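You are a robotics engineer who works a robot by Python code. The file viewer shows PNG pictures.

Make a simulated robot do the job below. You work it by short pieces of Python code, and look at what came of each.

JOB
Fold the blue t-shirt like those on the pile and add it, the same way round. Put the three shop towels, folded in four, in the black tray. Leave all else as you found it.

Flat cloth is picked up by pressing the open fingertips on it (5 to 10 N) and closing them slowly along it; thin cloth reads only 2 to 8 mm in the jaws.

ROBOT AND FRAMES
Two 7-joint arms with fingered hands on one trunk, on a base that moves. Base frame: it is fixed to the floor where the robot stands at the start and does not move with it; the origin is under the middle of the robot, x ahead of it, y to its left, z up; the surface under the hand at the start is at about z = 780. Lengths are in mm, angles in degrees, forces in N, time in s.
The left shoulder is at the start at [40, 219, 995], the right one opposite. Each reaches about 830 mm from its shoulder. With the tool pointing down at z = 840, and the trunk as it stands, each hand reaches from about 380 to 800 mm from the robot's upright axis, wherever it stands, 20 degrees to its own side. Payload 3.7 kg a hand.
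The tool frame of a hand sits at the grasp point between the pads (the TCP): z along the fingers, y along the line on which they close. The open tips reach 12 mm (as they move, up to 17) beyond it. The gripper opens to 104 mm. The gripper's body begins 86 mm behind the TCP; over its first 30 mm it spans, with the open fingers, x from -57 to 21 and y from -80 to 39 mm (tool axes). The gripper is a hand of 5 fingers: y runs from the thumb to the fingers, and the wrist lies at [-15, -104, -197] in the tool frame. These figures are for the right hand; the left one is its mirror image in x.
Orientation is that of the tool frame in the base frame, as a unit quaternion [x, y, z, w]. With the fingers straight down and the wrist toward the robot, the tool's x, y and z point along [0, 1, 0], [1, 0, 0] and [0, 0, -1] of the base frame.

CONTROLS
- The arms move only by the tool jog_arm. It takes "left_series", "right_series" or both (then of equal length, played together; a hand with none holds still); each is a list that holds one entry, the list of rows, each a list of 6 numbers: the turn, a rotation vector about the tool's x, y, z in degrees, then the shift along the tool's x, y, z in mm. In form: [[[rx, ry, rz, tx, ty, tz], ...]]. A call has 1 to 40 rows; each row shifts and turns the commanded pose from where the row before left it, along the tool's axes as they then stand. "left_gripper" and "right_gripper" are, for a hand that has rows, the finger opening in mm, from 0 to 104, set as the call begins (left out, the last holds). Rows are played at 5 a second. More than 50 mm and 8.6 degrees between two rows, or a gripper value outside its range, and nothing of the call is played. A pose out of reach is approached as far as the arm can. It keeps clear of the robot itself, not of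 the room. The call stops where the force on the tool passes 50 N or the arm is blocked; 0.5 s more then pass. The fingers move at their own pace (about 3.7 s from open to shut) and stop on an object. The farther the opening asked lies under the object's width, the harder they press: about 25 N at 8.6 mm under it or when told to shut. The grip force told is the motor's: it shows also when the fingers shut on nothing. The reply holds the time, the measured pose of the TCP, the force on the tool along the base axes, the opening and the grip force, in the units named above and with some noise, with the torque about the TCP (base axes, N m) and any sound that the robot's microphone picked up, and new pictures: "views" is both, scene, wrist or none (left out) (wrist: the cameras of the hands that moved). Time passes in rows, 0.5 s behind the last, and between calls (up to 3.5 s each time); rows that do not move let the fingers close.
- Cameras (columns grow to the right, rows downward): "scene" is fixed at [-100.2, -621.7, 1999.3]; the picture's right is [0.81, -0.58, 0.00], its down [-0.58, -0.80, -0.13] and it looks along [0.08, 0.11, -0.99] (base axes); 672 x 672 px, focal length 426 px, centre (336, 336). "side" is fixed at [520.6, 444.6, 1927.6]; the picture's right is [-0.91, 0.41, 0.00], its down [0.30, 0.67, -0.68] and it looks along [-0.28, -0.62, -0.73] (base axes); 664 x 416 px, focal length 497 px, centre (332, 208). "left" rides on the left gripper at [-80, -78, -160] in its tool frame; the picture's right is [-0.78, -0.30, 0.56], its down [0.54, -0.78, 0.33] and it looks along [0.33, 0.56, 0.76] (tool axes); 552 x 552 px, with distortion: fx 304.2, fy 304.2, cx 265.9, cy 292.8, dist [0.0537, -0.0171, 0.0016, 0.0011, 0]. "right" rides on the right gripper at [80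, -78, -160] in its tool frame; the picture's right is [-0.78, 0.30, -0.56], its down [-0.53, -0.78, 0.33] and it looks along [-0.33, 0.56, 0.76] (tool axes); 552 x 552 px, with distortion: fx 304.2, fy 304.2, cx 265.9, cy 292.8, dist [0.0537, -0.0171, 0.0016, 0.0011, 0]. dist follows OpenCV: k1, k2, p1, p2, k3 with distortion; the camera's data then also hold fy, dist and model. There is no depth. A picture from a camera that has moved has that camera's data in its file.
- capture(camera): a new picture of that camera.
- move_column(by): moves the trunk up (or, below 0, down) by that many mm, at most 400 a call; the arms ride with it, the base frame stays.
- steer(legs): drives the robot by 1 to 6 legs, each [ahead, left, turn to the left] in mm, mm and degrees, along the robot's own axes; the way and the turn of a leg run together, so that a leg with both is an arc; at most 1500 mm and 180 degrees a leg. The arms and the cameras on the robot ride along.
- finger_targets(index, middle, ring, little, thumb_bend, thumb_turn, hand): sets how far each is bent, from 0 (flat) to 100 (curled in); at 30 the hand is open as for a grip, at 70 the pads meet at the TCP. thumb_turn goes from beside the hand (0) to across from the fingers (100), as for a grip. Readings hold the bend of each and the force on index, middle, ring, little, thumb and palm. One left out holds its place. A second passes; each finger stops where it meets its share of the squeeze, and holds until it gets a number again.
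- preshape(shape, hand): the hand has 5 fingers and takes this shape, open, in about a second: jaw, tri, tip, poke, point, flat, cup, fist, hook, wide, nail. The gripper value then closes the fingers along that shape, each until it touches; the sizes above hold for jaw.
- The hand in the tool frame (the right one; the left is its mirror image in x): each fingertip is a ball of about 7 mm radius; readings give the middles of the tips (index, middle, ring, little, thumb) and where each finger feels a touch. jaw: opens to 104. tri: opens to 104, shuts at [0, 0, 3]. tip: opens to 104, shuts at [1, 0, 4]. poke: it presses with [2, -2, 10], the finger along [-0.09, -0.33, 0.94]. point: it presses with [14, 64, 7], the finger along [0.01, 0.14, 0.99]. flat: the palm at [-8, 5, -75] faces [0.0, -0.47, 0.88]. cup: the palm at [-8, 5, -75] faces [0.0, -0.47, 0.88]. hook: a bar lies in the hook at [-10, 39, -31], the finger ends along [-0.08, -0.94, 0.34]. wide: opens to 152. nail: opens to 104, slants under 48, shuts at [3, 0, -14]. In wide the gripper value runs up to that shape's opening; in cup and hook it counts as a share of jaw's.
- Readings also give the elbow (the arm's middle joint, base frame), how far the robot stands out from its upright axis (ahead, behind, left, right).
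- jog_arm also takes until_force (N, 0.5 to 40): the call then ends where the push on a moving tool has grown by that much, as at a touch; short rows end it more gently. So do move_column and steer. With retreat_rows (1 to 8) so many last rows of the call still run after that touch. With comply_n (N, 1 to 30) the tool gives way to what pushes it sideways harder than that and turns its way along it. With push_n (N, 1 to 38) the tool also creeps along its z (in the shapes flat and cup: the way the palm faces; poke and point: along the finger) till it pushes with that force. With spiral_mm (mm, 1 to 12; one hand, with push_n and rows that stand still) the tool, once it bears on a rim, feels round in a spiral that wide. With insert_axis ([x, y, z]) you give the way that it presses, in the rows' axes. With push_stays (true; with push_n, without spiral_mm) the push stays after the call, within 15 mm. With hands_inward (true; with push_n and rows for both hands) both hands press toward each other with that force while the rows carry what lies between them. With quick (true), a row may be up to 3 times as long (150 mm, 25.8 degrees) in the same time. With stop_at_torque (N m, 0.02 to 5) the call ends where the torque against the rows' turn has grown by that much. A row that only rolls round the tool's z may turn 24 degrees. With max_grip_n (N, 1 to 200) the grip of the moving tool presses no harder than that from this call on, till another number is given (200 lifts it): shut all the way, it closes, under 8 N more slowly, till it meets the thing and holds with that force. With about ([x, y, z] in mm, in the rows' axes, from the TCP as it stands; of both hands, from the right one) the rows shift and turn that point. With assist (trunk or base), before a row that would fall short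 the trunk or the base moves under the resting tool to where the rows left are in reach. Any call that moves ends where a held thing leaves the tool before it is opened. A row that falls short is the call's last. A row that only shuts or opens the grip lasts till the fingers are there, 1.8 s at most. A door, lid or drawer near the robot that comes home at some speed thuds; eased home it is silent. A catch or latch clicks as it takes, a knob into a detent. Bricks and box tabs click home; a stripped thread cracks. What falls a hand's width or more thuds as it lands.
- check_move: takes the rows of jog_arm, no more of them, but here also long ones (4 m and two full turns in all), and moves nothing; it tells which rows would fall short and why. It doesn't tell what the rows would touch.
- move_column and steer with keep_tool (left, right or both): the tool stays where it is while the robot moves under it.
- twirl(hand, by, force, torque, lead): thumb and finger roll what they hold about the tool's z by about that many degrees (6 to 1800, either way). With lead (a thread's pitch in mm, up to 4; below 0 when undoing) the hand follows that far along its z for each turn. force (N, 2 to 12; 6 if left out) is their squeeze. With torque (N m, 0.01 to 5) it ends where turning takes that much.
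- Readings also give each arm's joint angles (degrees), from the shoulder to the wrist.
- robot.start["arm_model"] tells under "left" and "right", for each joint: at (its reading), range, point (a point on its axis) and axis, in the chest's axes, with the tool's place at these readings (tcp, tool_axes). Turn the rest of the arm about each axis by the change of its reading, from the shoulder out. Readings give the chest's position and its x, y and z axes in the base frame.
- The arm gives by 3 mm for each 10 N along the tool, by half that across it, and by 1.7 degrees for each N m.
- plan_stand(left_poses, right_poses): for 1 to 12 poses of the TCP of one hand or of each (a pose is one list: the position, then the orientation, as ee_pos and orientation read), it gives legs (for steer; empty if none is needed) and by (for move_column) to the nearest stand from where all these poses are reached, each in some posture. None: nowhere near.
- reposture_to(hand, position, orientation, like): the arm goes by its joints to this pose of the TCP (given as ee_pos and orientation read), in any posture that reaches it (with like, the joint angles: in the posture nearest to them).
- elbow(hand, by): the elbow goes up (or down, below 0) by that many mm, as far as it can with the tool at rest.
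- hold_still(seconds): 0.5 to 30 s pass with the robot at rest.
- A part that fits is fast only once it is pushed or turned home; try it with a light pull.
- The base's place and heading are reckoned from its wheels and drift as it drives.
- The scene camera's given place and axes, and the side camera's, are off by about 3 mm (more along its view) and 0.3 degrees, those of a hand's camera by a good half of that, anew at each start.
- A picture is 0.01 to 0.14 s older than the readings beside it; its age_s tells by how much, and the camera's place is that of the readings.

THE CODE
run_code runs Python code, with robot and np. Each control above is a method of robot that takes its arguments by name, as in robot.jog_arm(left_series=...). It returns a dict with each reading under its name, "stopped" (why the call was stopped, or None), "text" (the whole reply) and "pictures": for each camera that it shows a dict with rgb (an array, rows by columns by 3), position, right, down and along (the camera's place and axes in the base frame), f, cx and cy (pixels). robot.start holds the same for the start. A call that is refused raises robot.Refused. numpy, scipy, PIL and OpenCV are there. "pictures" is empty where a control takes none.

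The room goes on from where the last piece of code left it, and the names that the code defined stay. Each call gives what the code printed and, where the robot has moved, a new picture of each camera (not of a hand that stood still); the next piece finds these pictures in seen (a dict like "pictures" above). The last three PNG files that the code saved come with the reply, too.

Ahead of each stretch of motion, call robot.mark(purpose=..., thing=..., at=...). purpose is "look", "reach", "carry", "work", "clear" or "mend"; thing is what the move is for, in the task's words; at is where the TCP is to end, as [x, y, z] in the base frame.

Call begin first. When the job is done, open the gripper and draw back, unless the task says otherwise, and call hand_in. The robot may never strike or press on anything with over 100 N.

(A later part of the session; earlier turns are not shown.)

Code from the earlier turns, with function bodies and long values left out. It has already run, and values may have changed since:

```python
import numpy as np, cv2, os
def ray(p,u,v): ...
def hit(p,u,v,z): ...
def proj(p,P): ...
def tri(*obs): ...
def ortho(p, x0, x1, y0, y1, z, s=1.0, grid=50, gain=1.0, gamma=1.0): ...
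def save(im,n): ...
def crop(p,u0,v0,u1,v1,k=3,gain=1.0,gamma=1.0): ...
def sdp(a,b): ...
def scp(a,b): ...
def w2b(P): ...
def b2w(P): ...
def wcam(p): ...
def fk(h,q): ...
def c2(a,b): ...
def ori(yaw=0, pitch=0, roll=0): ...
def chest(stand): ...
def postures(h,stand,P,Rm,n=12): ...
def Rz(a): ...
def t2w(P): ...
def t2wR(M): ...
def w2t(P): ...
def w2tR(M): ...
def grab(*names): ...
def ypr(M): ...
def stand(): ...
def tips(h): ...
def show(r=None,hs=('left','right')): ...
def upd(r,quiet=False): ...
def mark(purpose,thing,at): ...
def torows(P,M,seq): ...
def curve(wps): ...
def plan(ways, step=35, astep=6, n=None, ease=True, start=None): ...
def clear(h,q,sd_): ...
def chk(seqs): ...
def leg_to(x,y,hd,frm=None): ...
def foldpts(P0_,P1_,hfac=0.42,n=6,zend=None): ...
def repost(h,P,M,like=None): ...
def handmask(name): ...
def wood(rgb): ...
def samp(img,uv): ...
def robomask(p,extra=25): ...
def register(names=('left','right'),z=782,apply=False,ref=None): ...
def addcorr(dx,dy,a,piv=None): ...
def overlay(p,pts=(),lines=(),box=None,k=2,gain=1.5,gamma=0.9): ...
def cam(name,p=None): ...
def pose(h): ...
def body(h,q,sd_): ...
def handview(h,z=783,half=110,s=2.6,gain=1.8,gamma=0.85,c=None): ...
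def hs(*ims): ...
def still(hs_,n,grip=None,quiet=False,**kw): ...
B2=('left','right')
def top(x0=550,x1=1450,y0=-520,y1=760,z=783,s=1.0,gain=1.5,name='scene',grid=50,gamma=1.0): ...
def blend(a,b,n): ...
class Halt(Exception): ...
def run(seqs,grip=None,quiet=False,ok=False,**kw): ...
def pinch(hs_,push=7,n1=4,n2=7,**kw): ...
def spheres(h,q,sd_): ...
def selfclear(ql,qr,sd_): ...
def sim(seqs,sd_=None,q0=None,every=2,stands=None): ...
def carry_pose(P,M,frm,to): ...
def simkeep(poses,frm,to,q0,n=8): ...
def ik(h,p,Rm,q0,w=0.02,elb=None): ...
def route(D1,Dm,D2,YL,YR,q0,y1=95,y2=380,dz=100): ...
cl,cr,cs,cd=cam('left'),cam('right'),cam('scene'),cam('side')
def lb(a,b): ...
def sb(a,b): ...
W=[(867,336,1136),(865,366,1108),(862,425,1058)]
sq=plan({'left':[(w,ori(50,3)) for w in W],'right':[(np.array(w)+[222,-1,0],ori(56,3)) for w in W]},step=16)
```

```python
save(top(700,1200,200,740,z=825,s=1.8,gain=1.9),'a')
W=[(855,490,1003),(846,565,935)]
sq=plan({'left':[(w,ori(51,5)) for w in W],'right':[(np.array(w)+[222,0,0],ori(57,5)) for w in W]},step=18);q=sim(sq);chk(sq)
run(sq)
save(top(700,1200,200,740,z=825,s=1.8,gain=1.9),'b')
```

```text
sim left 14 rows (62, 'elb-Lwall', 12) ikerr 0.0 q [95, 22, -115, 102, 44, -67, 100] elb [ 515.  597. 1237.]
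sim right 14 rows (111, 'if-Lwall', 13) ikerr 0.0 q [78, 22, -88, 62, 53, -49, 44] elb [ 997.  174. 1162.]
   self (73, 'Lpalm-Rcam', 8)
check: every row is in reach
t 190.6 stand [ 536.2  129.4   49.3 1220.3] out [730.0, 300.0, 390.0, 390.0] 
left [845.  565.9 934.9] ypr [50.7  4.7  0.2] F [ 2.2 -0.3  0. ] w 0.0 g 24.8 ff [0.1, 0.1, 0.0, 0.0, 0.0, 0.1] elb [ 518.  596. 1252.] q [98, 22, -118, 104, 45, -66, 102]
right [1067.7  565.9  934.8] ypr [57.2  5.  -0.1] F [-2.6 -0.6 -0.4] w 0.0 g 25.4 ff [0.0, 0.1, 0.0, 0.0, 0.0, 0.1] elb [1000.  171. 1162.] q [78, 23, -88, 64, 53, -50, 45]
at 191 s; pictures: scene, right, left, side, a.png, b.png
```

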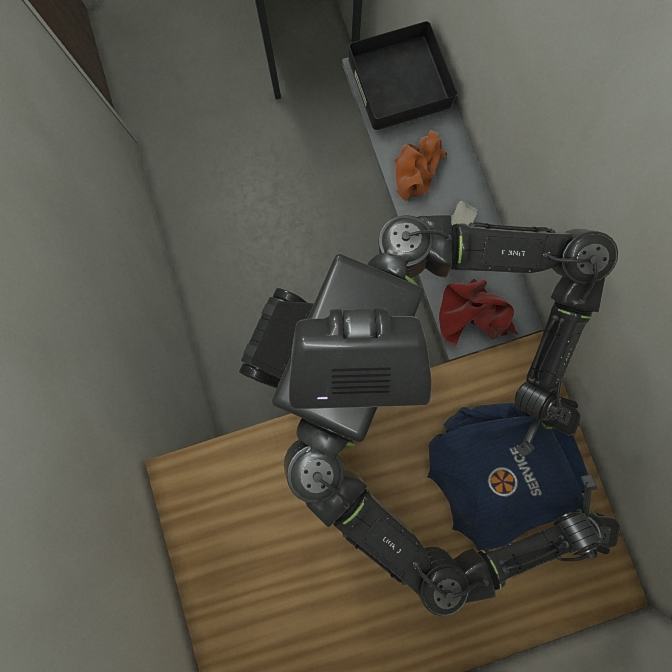

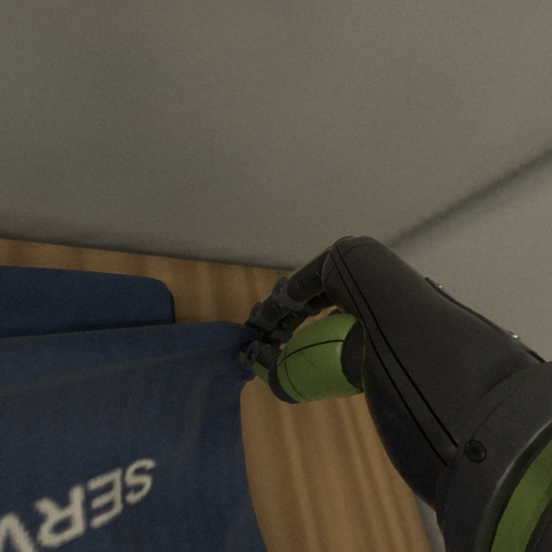

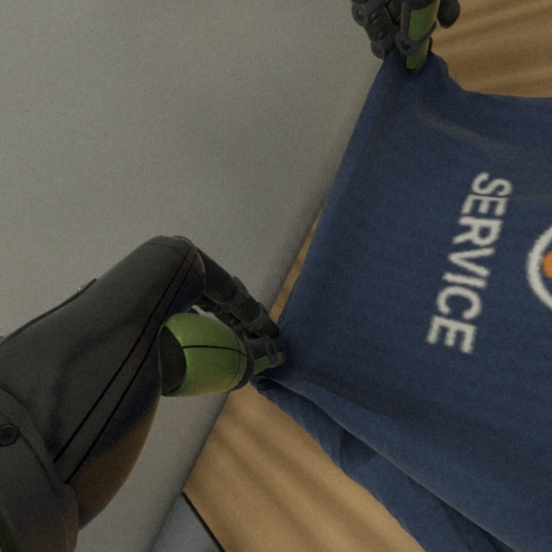

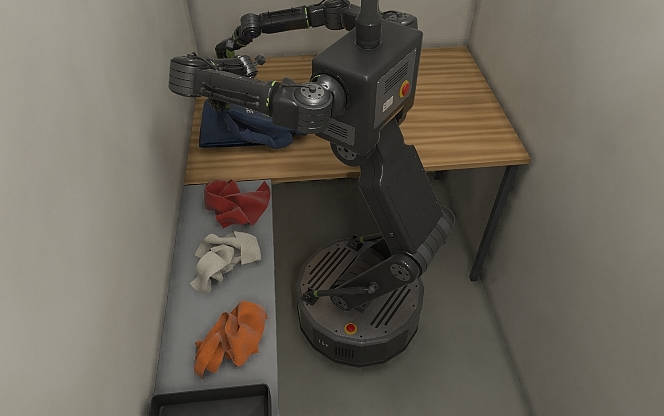

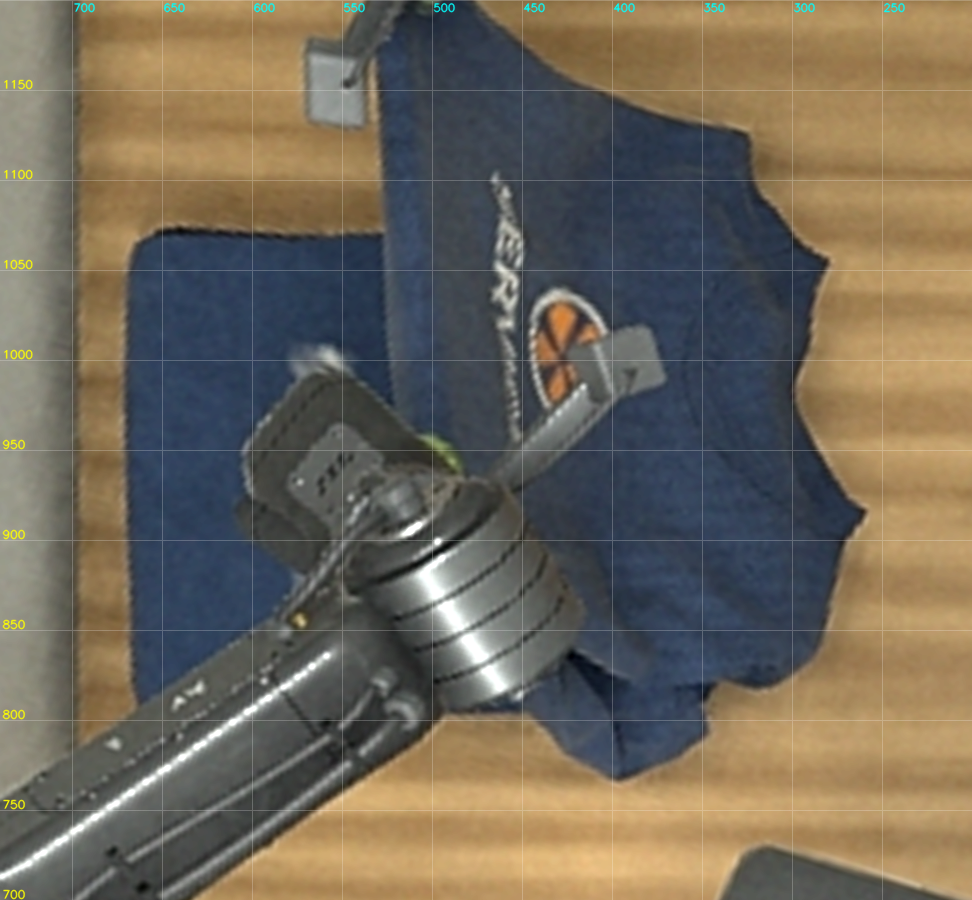

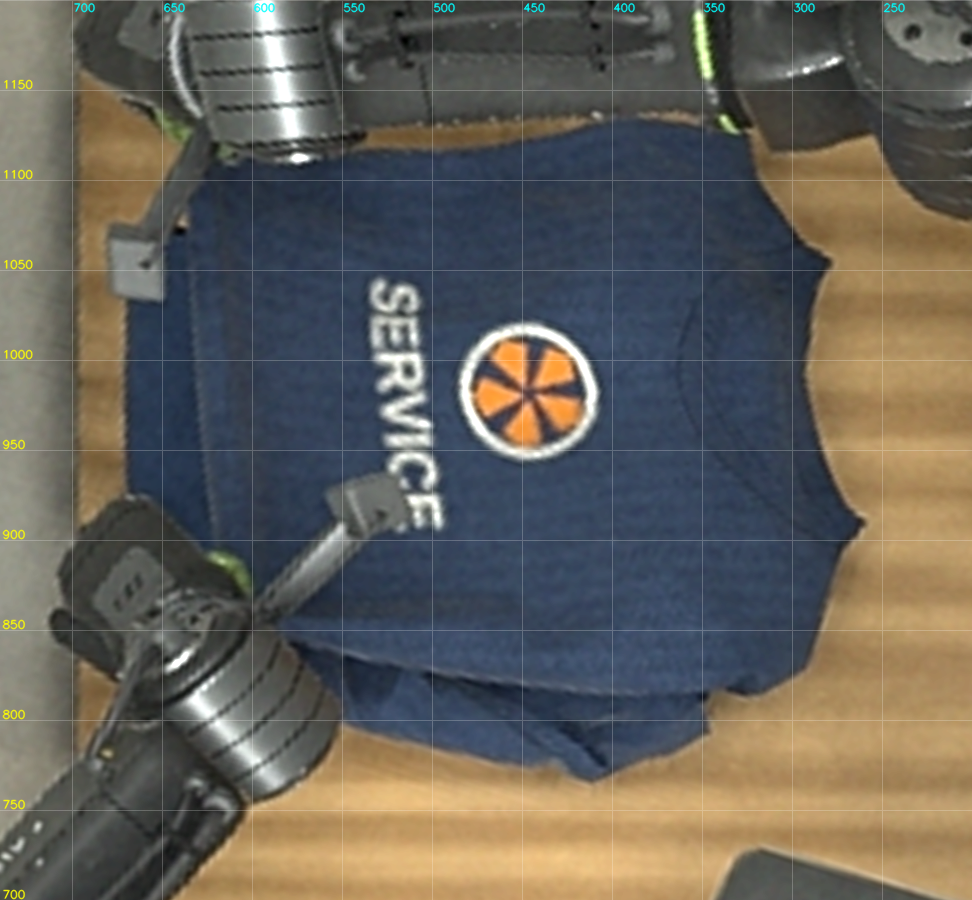

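```python
W=[(836,622,925)]
sq=plan({'left':[(w,ori(53,8)) for w in W],'right':[(np.array(w)+[222,0,0],ori(58,8)) for w in W]},step=14);q=sim(sq);chk(sq)
run(sq,quiet=True)
r=upd(robot.move_column(by=-55))
W=[(830,648,858)]
sq=plan({'left':[(w,ori(55,12)) for w in W],'right':[(np.array(w)+[222,0,0],ori(58,12)) for w in W]},step=12);q=sim(sq);chk(sq)
run(sq)
save(top(700,1200,200,740,z=835,s=1.8,gain=1.9),'b')
grab('side');save(crop(cam('side'),180,70,340,170,6,1.9,0.85),'a')
```

```text
sim left 6 rows (34, 'lf-Lwall', 5) ikerr 0.0 q [96, 25, -120, 98, 40, -61, 101] elb [ 497.  604. 1241.]
sim right 6 rows (56, 'if-Lwall', 5) ikerr 0.0 q [77, 10, -87, 44, 54, -43, 39] elb [ 956.  227. 1153.]
   self (72, 'Lpalm-Rcam', 5)
check: every row is in reach
t 194.6 stand [ 536.2  129.4   49.3 1164.4] out [760.0, 340.0, 420.0, 330.0] 
left [835.3 622.7 870.8] ypr [53.4  8.1  0. ] F [2.1 0.6 0. ] w 0.0 g 25.5 ff [0.0, 0.0, 0.0, 0.0, 0.0, 0.0] elb [ 497.  604. 1190.] q [97, 26, -120, 100, 40, -61, 102]
right [1058.5  622.5  870.3] ypr [57.7  8.  -0.1] F [-2.7 -0.2 -0.5] w 0.0 g 25.7 ff [0.0, 0.0, 0.0, 0.1, 0.0, 0.1] elb [ 961.  224. 1101.] q [78, 11, -89, 46, 54, -43, 42]
sim left 4 rows (11, 'lf-Lwall', 3) ikerr 0.0 q [94, 26, -121, 97, 33, -61, 105] elb [ 489.  607. 1173.]
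sim right 4 rows (33, 'if-Lwall', 3) ikerr 0.0 q [76, 5, -90, 37, 52, -36, 42] elb [ 934.  247. 1090.]
   self (70, 'Lpalm-Rcam', 2)
check: every row is in reach
t 195.8 stand [ 536.2  129.4   49.3 1164.4] out [780.0, 340.0, 430.0, 300.0] 
left [829.9 647.  857.1] ypr [54.8 11.8 -0.3] F [ 2.1 -0.4  0.4] w 0.0 g 24.4 ff [0.0, 0.0, 0.0, 0.1, 0.0, 0.0] elb [ 487.  609. 1175.] q [94, 28, -121, 98, 33, -61, 105]
right [1051.5  648.4  857.5] ypr [57.8 11.9 -0.1] F [-1.8 -0.9 -0.1] w 0.0 g 24.7 ff [0.0, 0.1, 0.1, 0.0, 0.0, 0.1] elb [ 938.  243. 1090.] q [76, 6, -89, 39, 50, -37, 44]
at 196 s; pictures: scene, right, left, side, b.png, a.png
```

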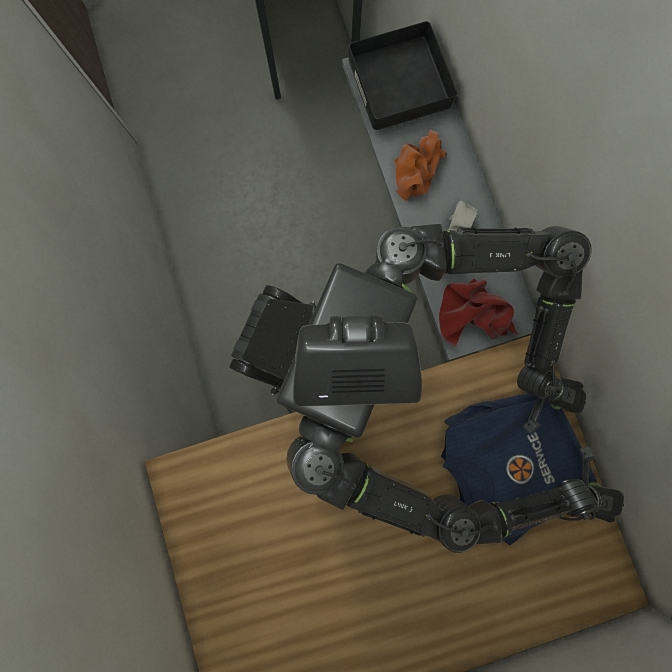

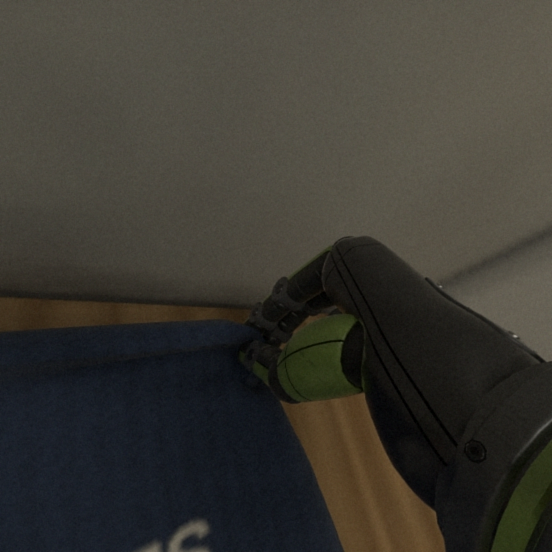

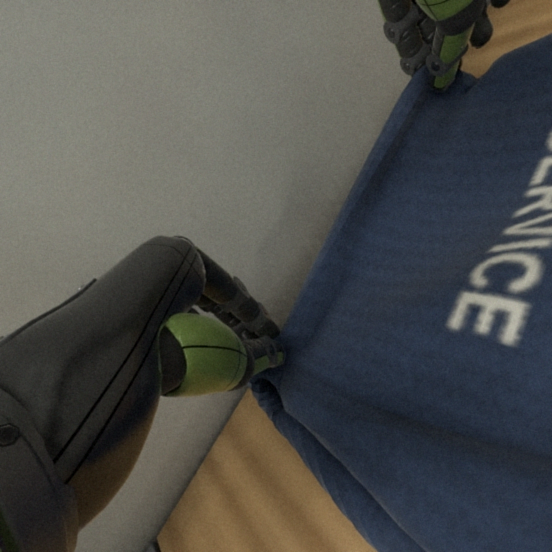

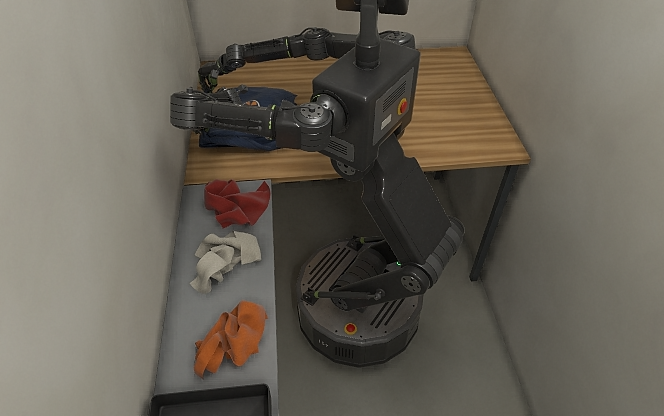

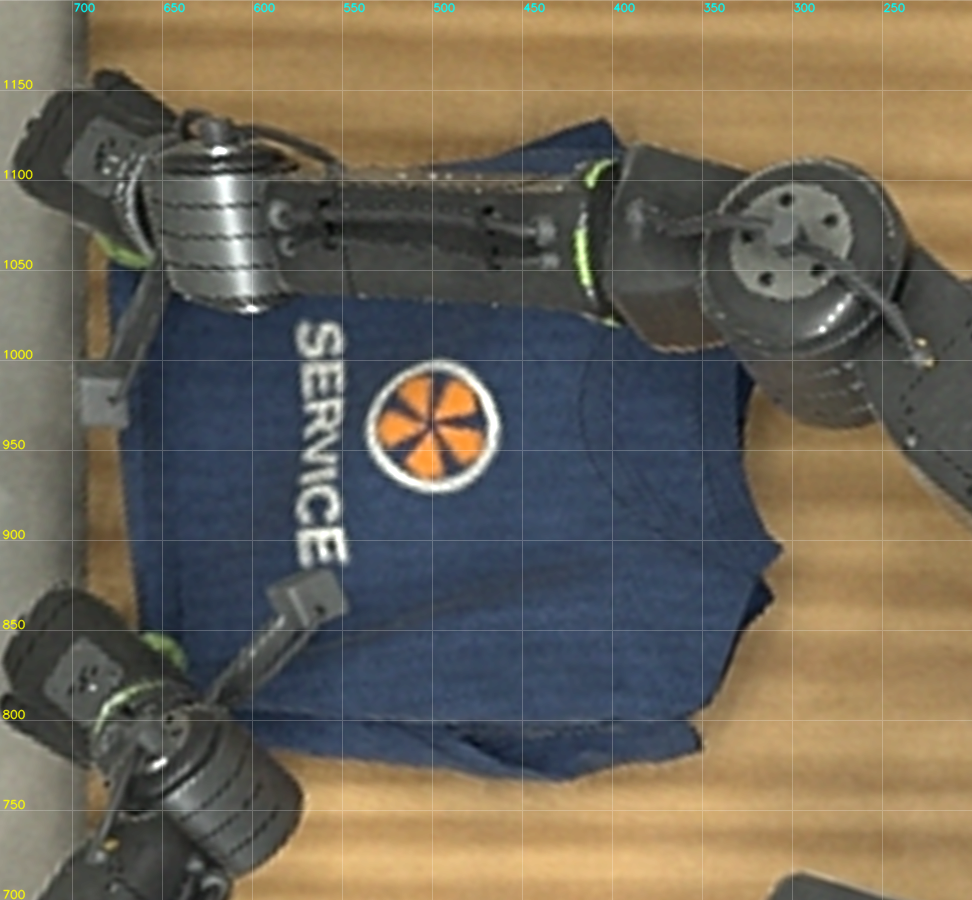

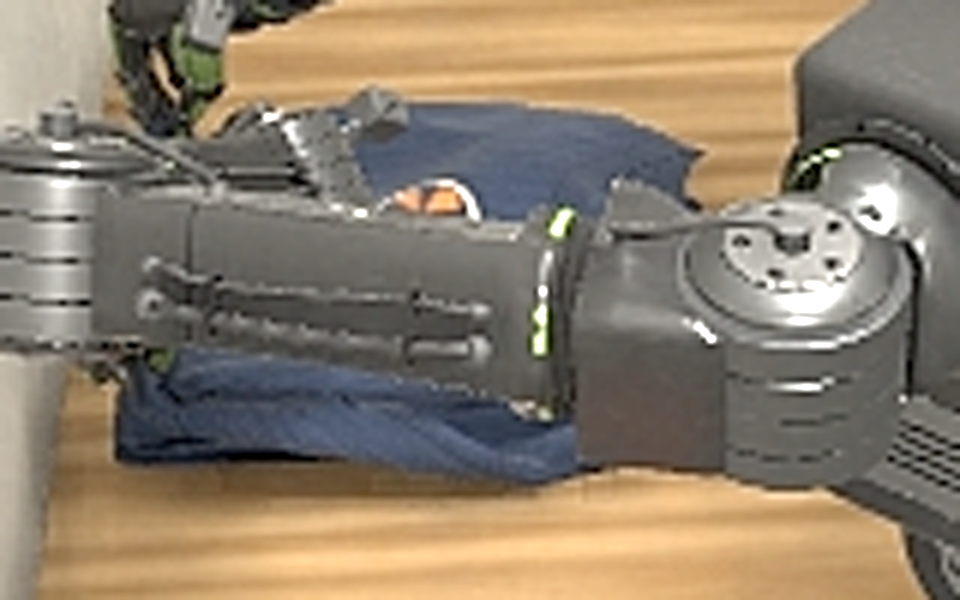

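```python
mark('mend','blue t-shirt',[830,-30,815])
W=[(832,600,915),(836,480,1030),(838,345,1120)]
sq=plan({'left':[(w,ori(52,6)) for w in W],'right':[(np.array(w)+[222,0,0],ori(57,6)) for w in W]},step=28);q=sim(sq);chk(sq)
run(sq,quiet=True)
r=upd(robot.move_column(by=50))
Dm=np.array([440,30,26,stand()[3]])
q=simkeep({h:pose(h) for h in B2},stand(),Dm,None,5)
```

```text
sim left 18 rows (18, 'lf-Lwall', 0) ikerr 0.0 q [127, 0, -91, 109, 85, -92, 111] elb [ 572.  483. 1357.]
sim right 18 rows (39, 'if-Lwall', 0) ikerr 0.0 q [101, 61, -77, 109, 75, -77, 41] elb [1038.  -33. 1204.]
   self (45, 'Lwr-head', 17)
check: every row is in reach
t 201.9 stand [ 536.2  129.4   49.3 1214.6] out [560.0, 300.0, 270.0, 560.0] 
left [ 840.2  342.8 1167.3] ypr [52.   6.   0.5] F [ 1.3 -0.1 -0.4] w 0.0 g 25.1 ff [0.0, 0.0, 0.0, 0.0, 0.1, 0.1] elb [ 578.  485. 1404.] q [127, 0, -90, 110, 85, -94, 112]
right [1062.1  342.  1167.7] ypr [57.2  6.2 -0. ] F [-1.2 -0.6 -1. ] w 0.0 g 25.0 ff [0.0, 0.0, 0.0, 0.0, 0.0, 0.0] elb [1040.  -36. 1253.] q [102, 62, -77, 110, 75, -77, 42]
sim left 5 rows (173, 'elb-Lwall', 0) ikerr 0.0 q [125, 25, -106, 106, 79, -92, 102] elb [ 547.  459. 1381.]
sim right 5 rows (251, 'sh-Rwall', 4) ikerr 0.1 q [101, -2, -79, 27, 87, -61, -2] elb [ 836.   15. 1280.]
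   self (55, 'Lcam-Rfore', 4)
at 202 s; pictures: scene, right, left, side
```

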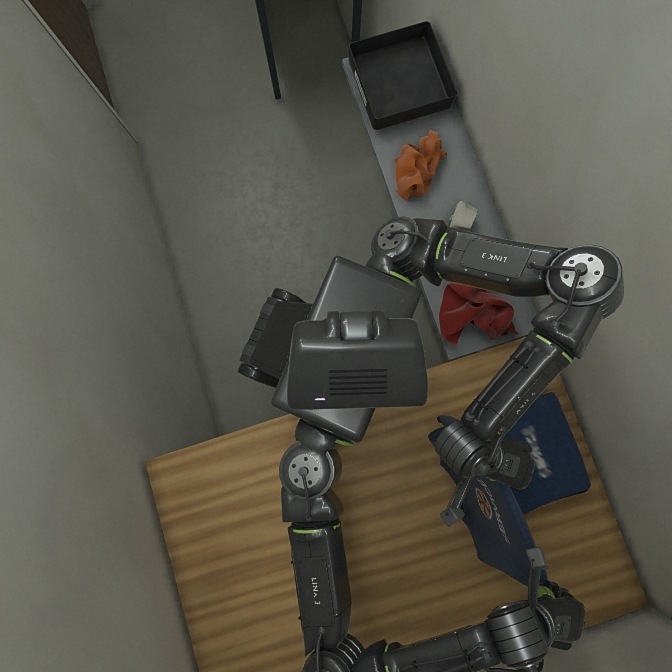

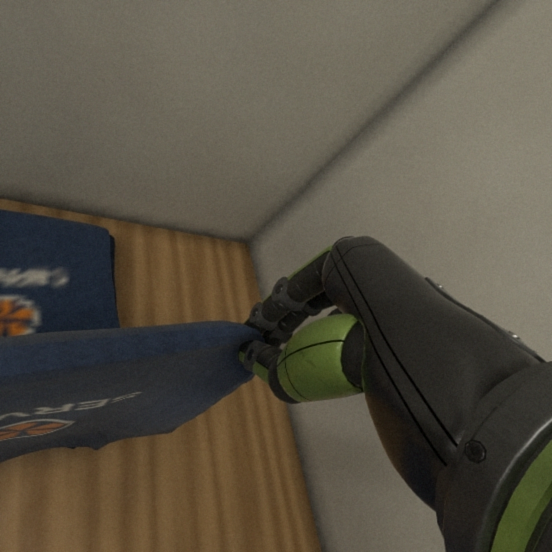

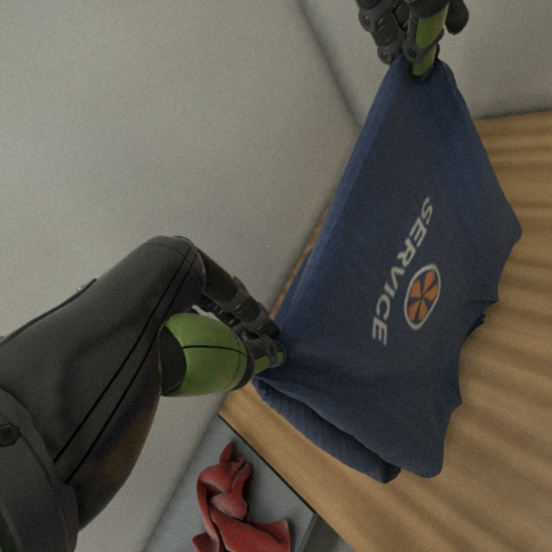

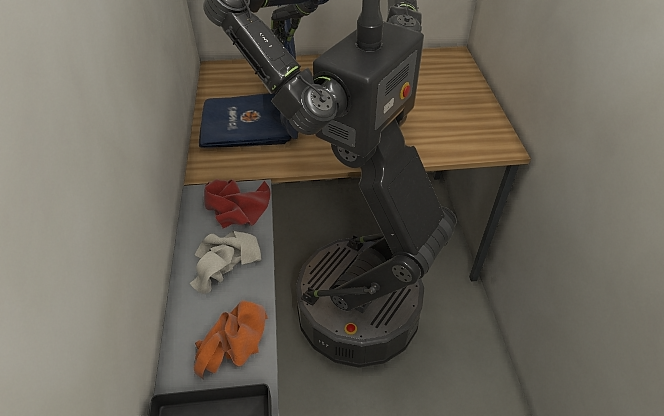

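```python
r=upd(robot.steer(legs=[leg_to(*Dm[:3])],keep_tool='both'),True)
assert not r['stopped']
W=[(838,322,1130),(835,265,1098),(830,130,1035)]
W=[(838,322,1130),(835,265,1098),(831,150,1005)]
sq=plan({'left':[(w,ori(48,4)) for w in W],'right':[(np.array(w)+[222,0,0],ori(54,4)) for w in W]},step=22);q=sim(sq);chk(sq)
run(sq,quiet=True)
r=upd(robot.move_column(by=-45),True)
D1=np.array([390,-35,12,stand()[3]])
q=simkeep({h:pose(h) for h in B2},stand(),D1,None,5)
W=[(828,50,895),(826,-42,815)]
sq=plan({'left':[(w,ori(42,4)) for w in W],'right':[(np.array(w)+[222,0,0],ori(48,4)) for w in W]},step=22);q=sim(sq,D1,q)
show()
```

```text
sim left 15 rows (190, 'elb-Lwall', 0) ikerr 0.0 q [105, -6, -106, 104, 69, -96, 130] elb [ 664.  338. 1289.]
sim right 15 rows (195, 'elb-Rwall', 14) ikerr 0.0 q [86, 43, -88, 85, 74, -50, 21] elb [ 881. -213. 1200.]
   self (58, 'Lcam-Rfore', 0)
check: every row is in reach
sim left 5 rows (233, 'palm-table', 0) ikerr 0.0 q [109, 17, -115, 111, 68, -92, 130] elb [ 654.  327. 1262.]
sim right 5 rows (160, 'sh-Rwall', 4) ikerr 0.1 q [86, -4, -80, 26, 89, -51, -15] elb [ 772. -131. 1150.]
   self (36, 'Lcam-Rfore', 4)
sim left 14 rows (88, 'palm-table', 13) ikerr 0.0 q [76, -12, -108, 82, 46, -100, 130] elb [ 689.  168. 1089.]
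sim right 14 rows (88, 'palm-table', 13) ikerr 0.0 q [72, 29, -90, 60, 85, -34, -7] elb [ 770. -313. 1084.]
   self (40, 'Lcam-Rfore', 0)
t 212.8 stand [ 436.4   28.4   27.2 1170.2] out [660.0, 340.0, 280.0, 490.0] 
left [832.1 148.8 960. ] ypr [47.8  3.9  0. ] F [ 1.2 -0.   0.2] w 0.0 g 25.2 ff [0.0, 0.0, 0.0, 0.1, 0.1, 0.0] elb [ 669.  345. 1228.] q [101, -4, -103, 105, 66, -100, 129]
right [1052.5  147.7  960.4] ypr [54.   4.1  0.2] F [-1.7  0.4 -0.7] w 0.0 g 25.0 ff [0.0, 0.1, 0.0, 0.1, 0.1, 0.1] elb [ 882. -217. 1135.] q [81, 42, -80, 87, 70, -54, 20]
at 213 s; pictures: scene, right, left, side
```

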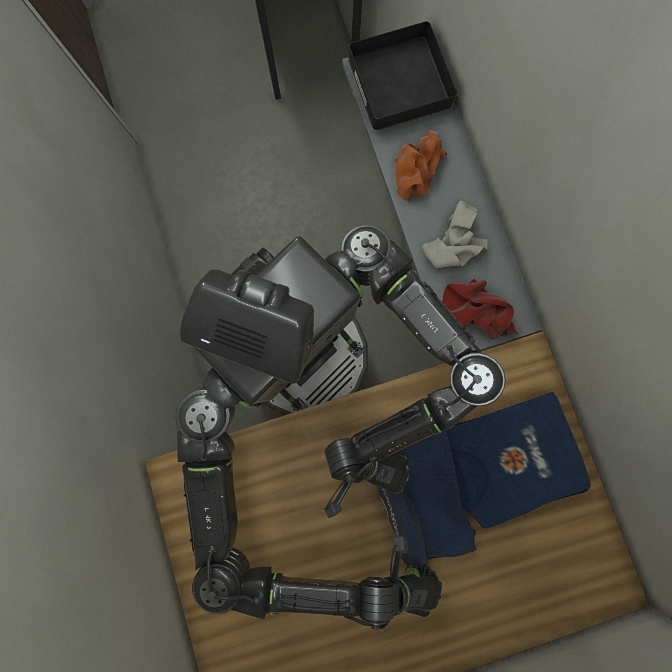

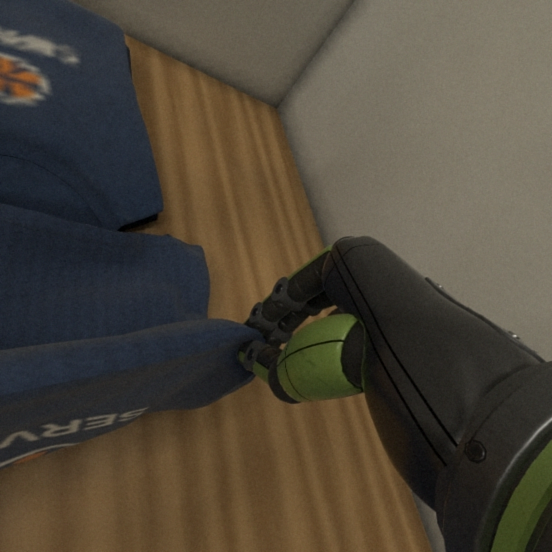

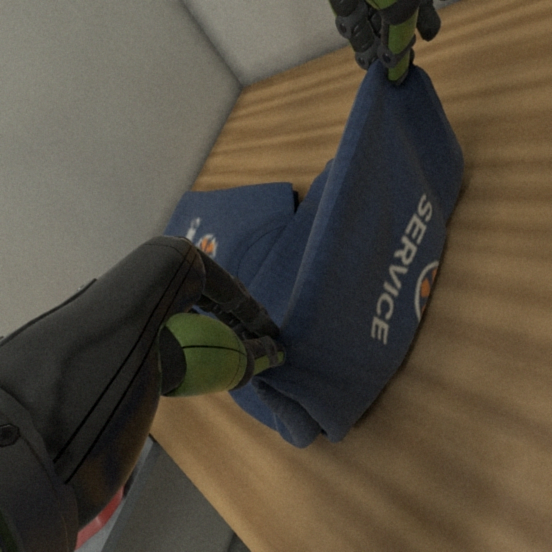

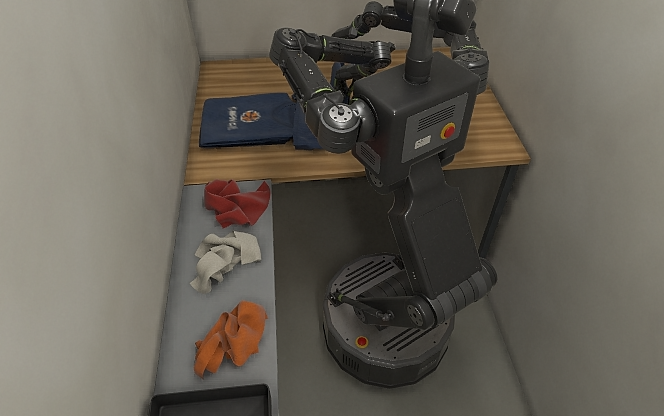

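```python
r=upd(robot.steer(legs=[leg_to(*D1[:3])],keep_tool='both'),True)
assert not r['stopped']
W=[(826,45,890),(822,-45,815)]
sq=plan({'left':[(w,ori(44,6)) for w in W],'right':[(np.array(w)+[222,0,0],ori(50,6)) for w in W]},step=22);chk(sq);run(sq)
save(top(680,1200,-200,450,z=790,s=1.8,gain=1.9),'a')
```

```text
check: every row is in reach
t 219.8 stand [ 388.5  -38.5   12.6 1170.6] out [700.0, 340.0, 280.0, 440.0] 
left [822.4 -46.4 815.3] ypr [43.8  6.1  0.2] F [0.7 0.7 0.5] w 0.0 g 24.9 ff [0.1, 0.0, 0.2, 0.0, 0.0, 0.0] elb [ 677.  163. 1057.] q [69, -12, -102, 82, 36, -108, 126]
right [1043.7  -47.3  815.5] ypr [50.1  6.2  0.2] F [-1.3  0.3  0. ] w 0.0 g 25.1 ff [0.1, 0.0, 0.0, 0.1, 0.0, 0.1] elb [ 762. -332. 1064.] q [67, 31, -80, 64, 80, -36, -9]
at 220 s; pictures: scene, right, left, side, a.png
```

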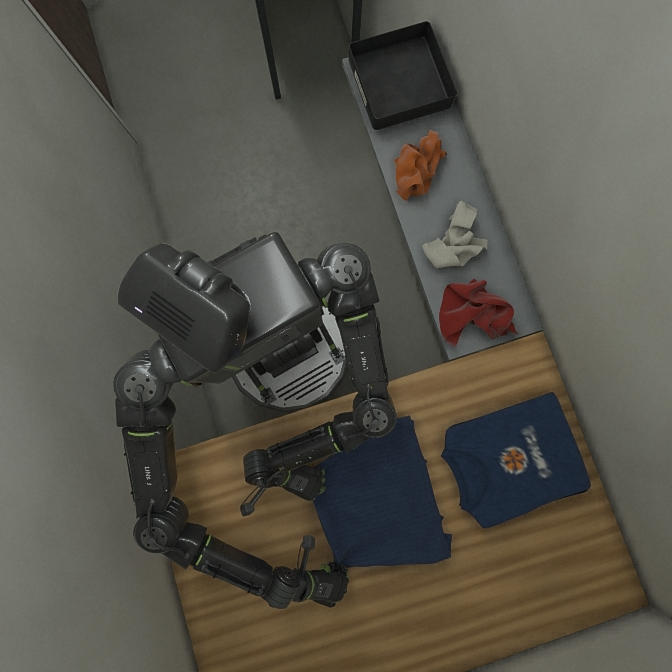

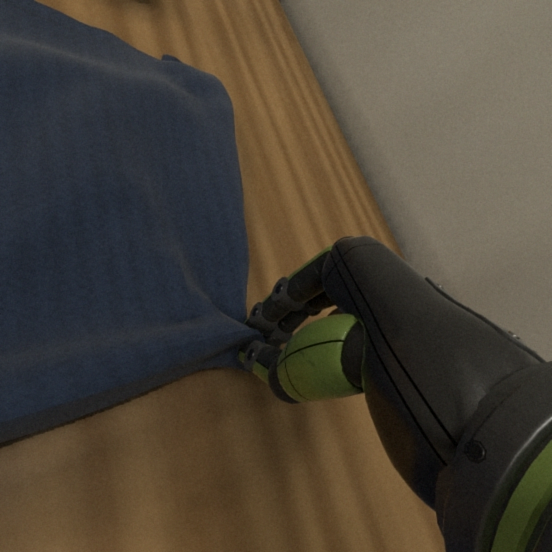

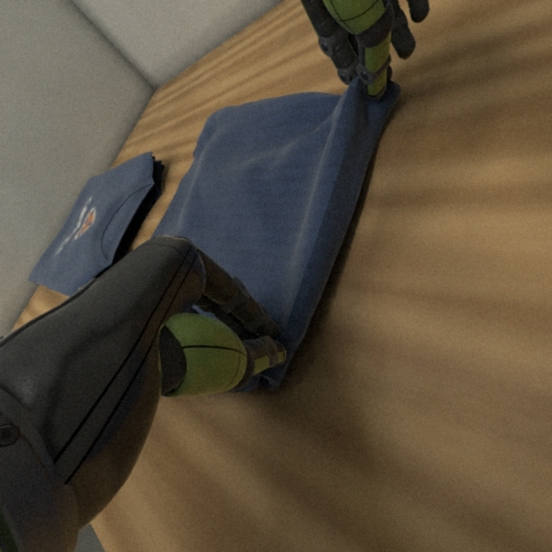

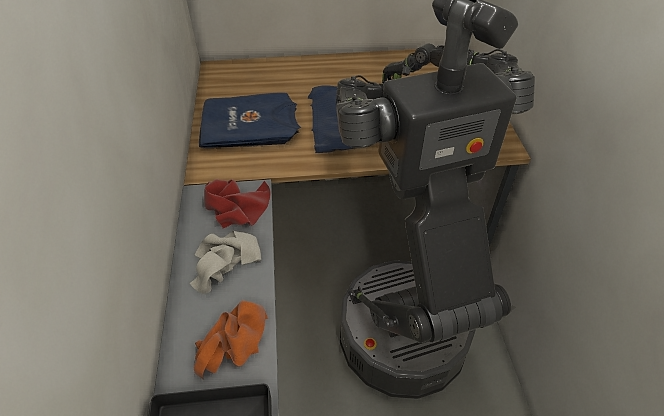

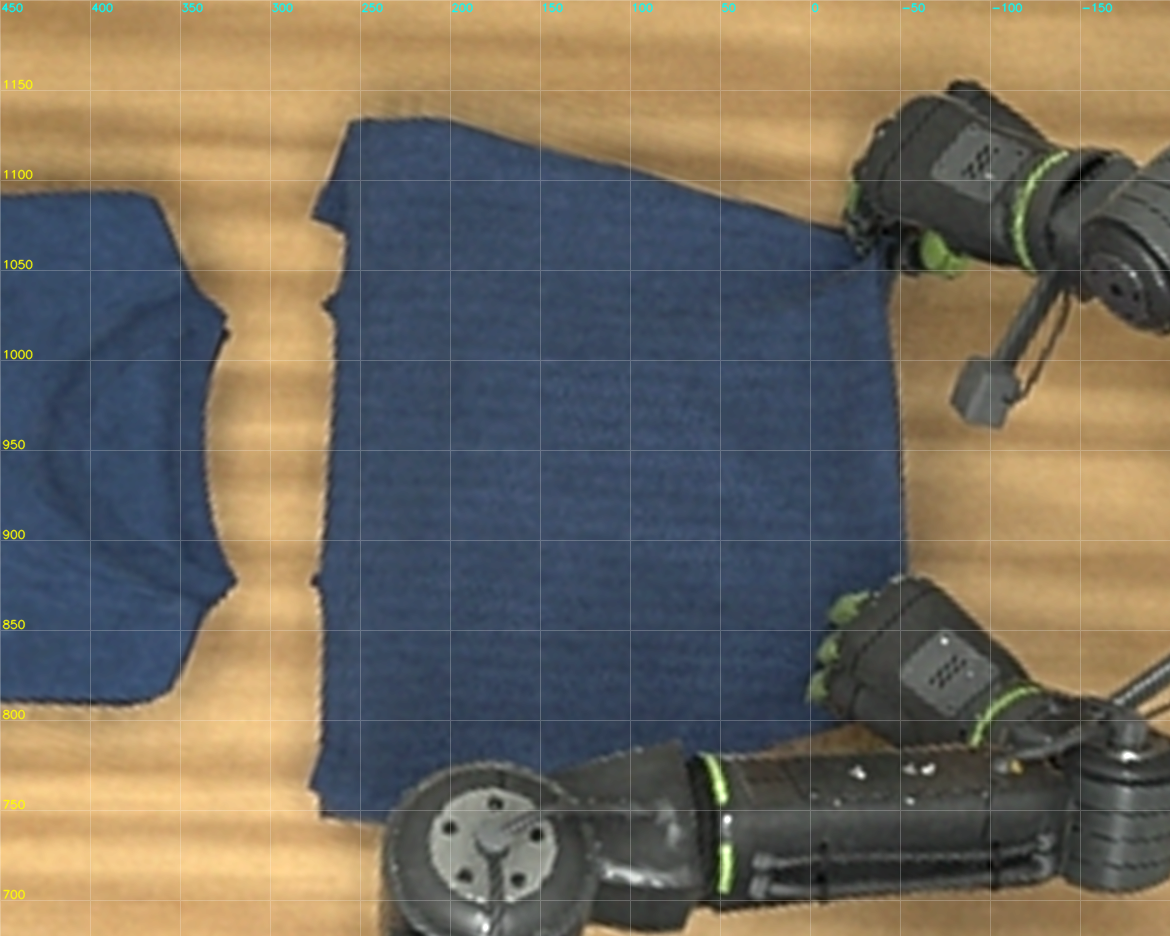

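```python
sq=plan({h:[(pose(h)[0]+[0,-3,-8],pose(h)[1])] for h in B2},n=1,ease=False);run(sq,quiet=True)
still(B2,5,{'left':30,'right':30},quiet=True)
C3=np.array([400,125,-5,1120.]);now=stand();C3z=C3.copy();C3z[3]=now[3]
g={'left':np.array([1105,250,800.]),'right':np.array([765,258,800.])};Mg={'left':ori(-25),'right':ori(10)}
pre={h:carry_pose(g[h]+[0,-10,120],Mg[h],C3z,now) for h in B2};print(pre['left'][0],pre['right'][0])
s0=plan({'left':[([822,-55,860],ori(44,4)),([900,170,905],ori(20)),([1030,290,920],ori(0)),pre['left']],
         'right':[([1043,-57,860],ori(50,4)),([990,-130,905],ori(35)),([800,-20,920],ori(28)),pre['right']]},step=42,astep=7)
q=sim(s0);chk(s0)
```

```text
[1025.55507637  284.60802414  920.        ] [699.10117121 189.2568427  920.        ]
sim left 22 rows (99, 'palm-table', 0) ikerr 0.0 q [87, 26, -96, 54, 85, -46, 11] elb [ 638.  369. 1153.]
sim right 22 rows (-24, 'elb-Rwall', 10) ikerr 0.0 q [81, -7, -93, 104, 44, -93, 95] elb [ 764. -119. 1121.]
   self (39, 'Lup-Rcam', 21)
check: every row is in reach
at 223 s; pictures: scene, right, left, side
```

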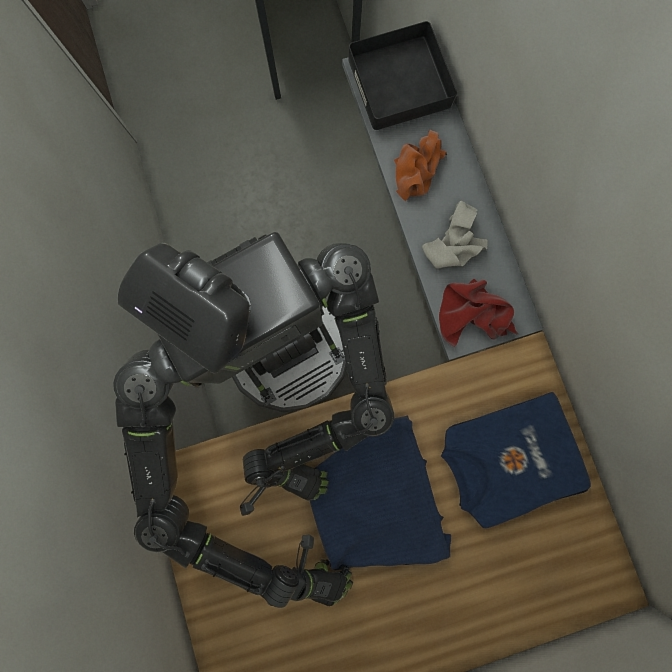

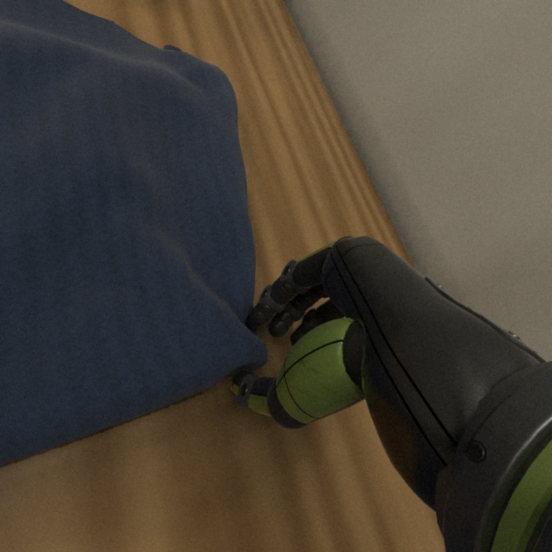

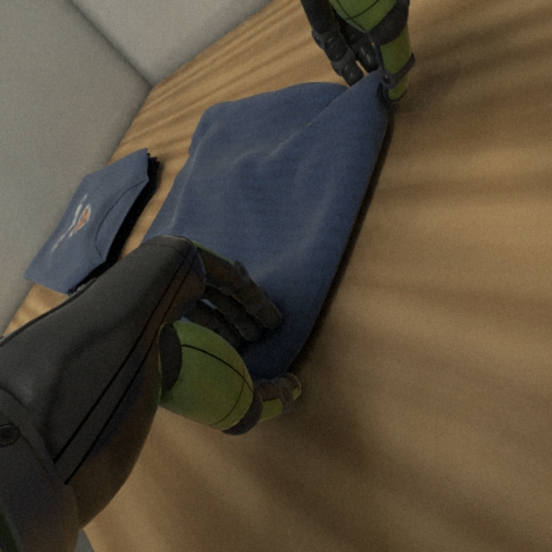

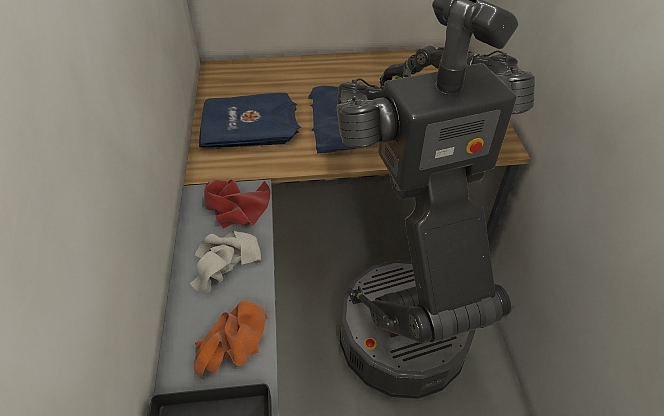

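```python
mark('mend','blue t-shirt',[1105,250,800])
sq=plan({h:[(pose(h)[0]+[0,-8,40],pose(h)[1]),(pose(h)[0]+[0,0,110],pose(h)[1])] for h in B2},step=36);run(sq,quiet=True)
upd(robot.steer(legs=[leg_to(*C3[:3])]),True)
upd(robot.move_column(by=-50),True)
s0=plan({'left':[([930,170,890],ori(5)),(g['left']+[0,0,60],Mg['left'])],
         'right':[([900,-70,890],ori(22)),(g['right']+[0,0,60],Mg['right'])]},step=42,astep=7)
q=sim(s0);chk(s0);run(s0)
grab('left','right','scene');register()
save(hs(handview('left',790,110,c=[1080,230],gain=2.4),handview('right',790,110,c=[790,230],gain=2.8)),'c')
```

```text
sim left 17 rows (134, 'palm-table', 16) ikerr 0.0 q [88, 27, -101, 55, 89, -43, 11] elb [ 763.  445. 1109.]
sim right 17 rows (69, 'elb-Rwall', 6) ikerr 0.0 q [78, -8, -93, 102, 41, -94, 93] elb [ 729.  -54. 1055.]
   self (12, 'Lcam-Rcam', 2)
check: every row is in reach
Traceback (most recent call last):
  File "code67", line 8, in <module>
    q=sim(s0);chk(s0);run(s0)
                      ~~~^^^^
  File "code28", line 6, in run
    r=upd(robot.jog_arm(**a,**kw),quiet)
          ~~~~~~~~~~~~~^^^^^^^^^^
Refused: row 15 steps farther than a row can; nothing moved
at 228 s; pictures: scene, right, left, side
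```

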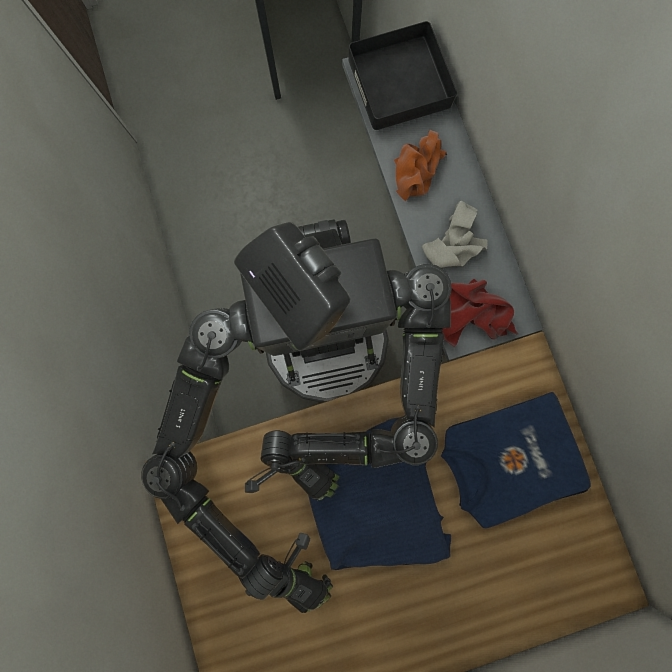

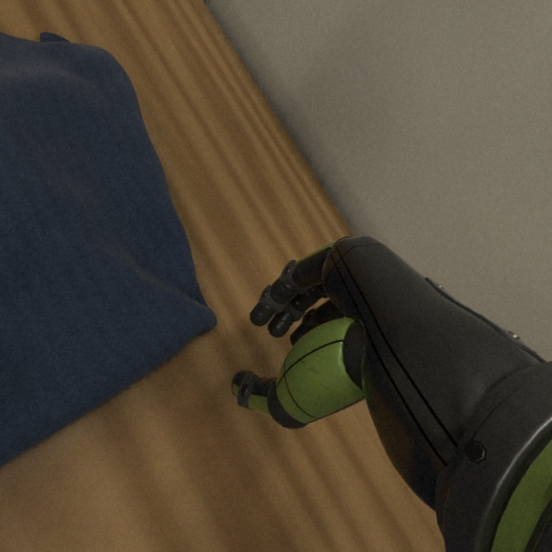

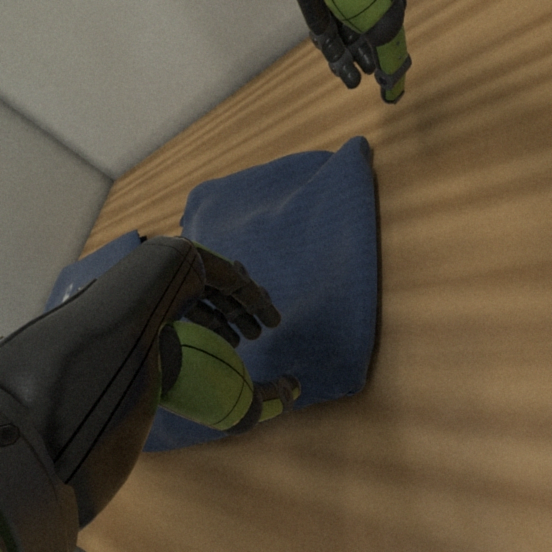

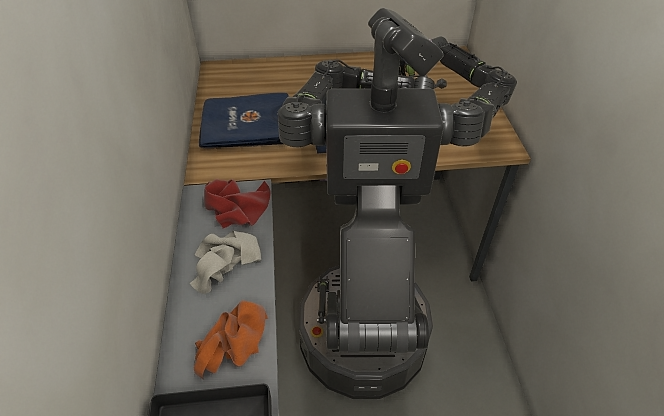

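```python
_plan=plan
def plan(ways,step=35,astep=6,n=None,ease=True,start=None):
    sq=_plan(ways,step,astep,n,ease,start)
    for _ in range(30):
        rows=np.array([r for h in sq for r in torows(*(start[h] if start else pose(h)),sq[h])])
        if np.linalg.norm(rows[:,:3],axis=1).max()<8.3 and np.linalg.norm(rows[:,3:],axis=1).max()<48: break
        sq=_plan(ways,step,astep,len(next(iter(sq.values())))+1,ease,start)
    return sq
s0=plan({'left':[([860,110,885],ori(15)),([1010,230,885],ori(-10)),(g['left']+[0,0,60],Mg['left'])],
         'right':[([1000,-95,885],ori(28)),([860,-20,885],ori(18)),(g['right']+[0,0,60],Mg['right'])]},step=42,astep=7)
q=sim(s0);chk(s0);run(s0)
grab('left','right','scene');register()
save(hs(handview('left',790,110,c=[1080,230],gain=2.4),handview('right',790,110,c=[790,230],gain=2.8)),'c')
```

```text
sim left 19 rows (134, 'palm-table', 18) ikerr 0.0 q [89, 27, -103, 55, 91, -42, 11] elb [ 763.  444. 1113.]
sim right 19 rows (81, 'elb-Rwall', 8) ikerr 0.0 q [78, -8, -93, 102, 41, -94, 94] elb [ 729.  -54. 1056.]
   self (47, 'Lup-Rcam', 18)
check: every row is in reach
t 232.8 stand [ 401.2  128.7   -5.4 1118.6] out [750.0, 370.0, 420.0, 280.0] 
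left [1104.7  250.2  859.1] ypr [-25.1  -0.   -0.3] F [-0.1  0.2  0.2] w 30.0 g 0.1 ff [0.0, 0.1, 0.0, 0.0, 0.0, 0.0] elb [ 760.  451. 1092.] q [85, 29, -92, 57, 82, -47, 12]
right [764.  256.9 858.8] ypr [10.2 -0.1 -0.1] F [-0.7 -0.1 -0.3] w 30.7 g 0.0 ff [0.0, 0.1, 0.1, 0.0, 0.0, 0.0] elb [ 724.  -55. 1035.] q [74, -9, -90, 102, 38, -97, 91]
left dx,dy,deg [ 0.57 -5.55 -0.07] cost 0.0073 -> 0.0016 shift at hand [ 0.7 -6.4  0. ]
right dx,dy,deg [-23.25   5.43  -0.51] cost 0.3306 -> 0.1398 shift at hand [-22.1   2.2   0. ]
both dx,dy,deg [-12.82 -21.61   2.08] cost 0.3378 -> 0.2697 shift at hand [-17.7  -2.4   0. ]
at 233 s; pictures: scene, right, left, side, c.png
```

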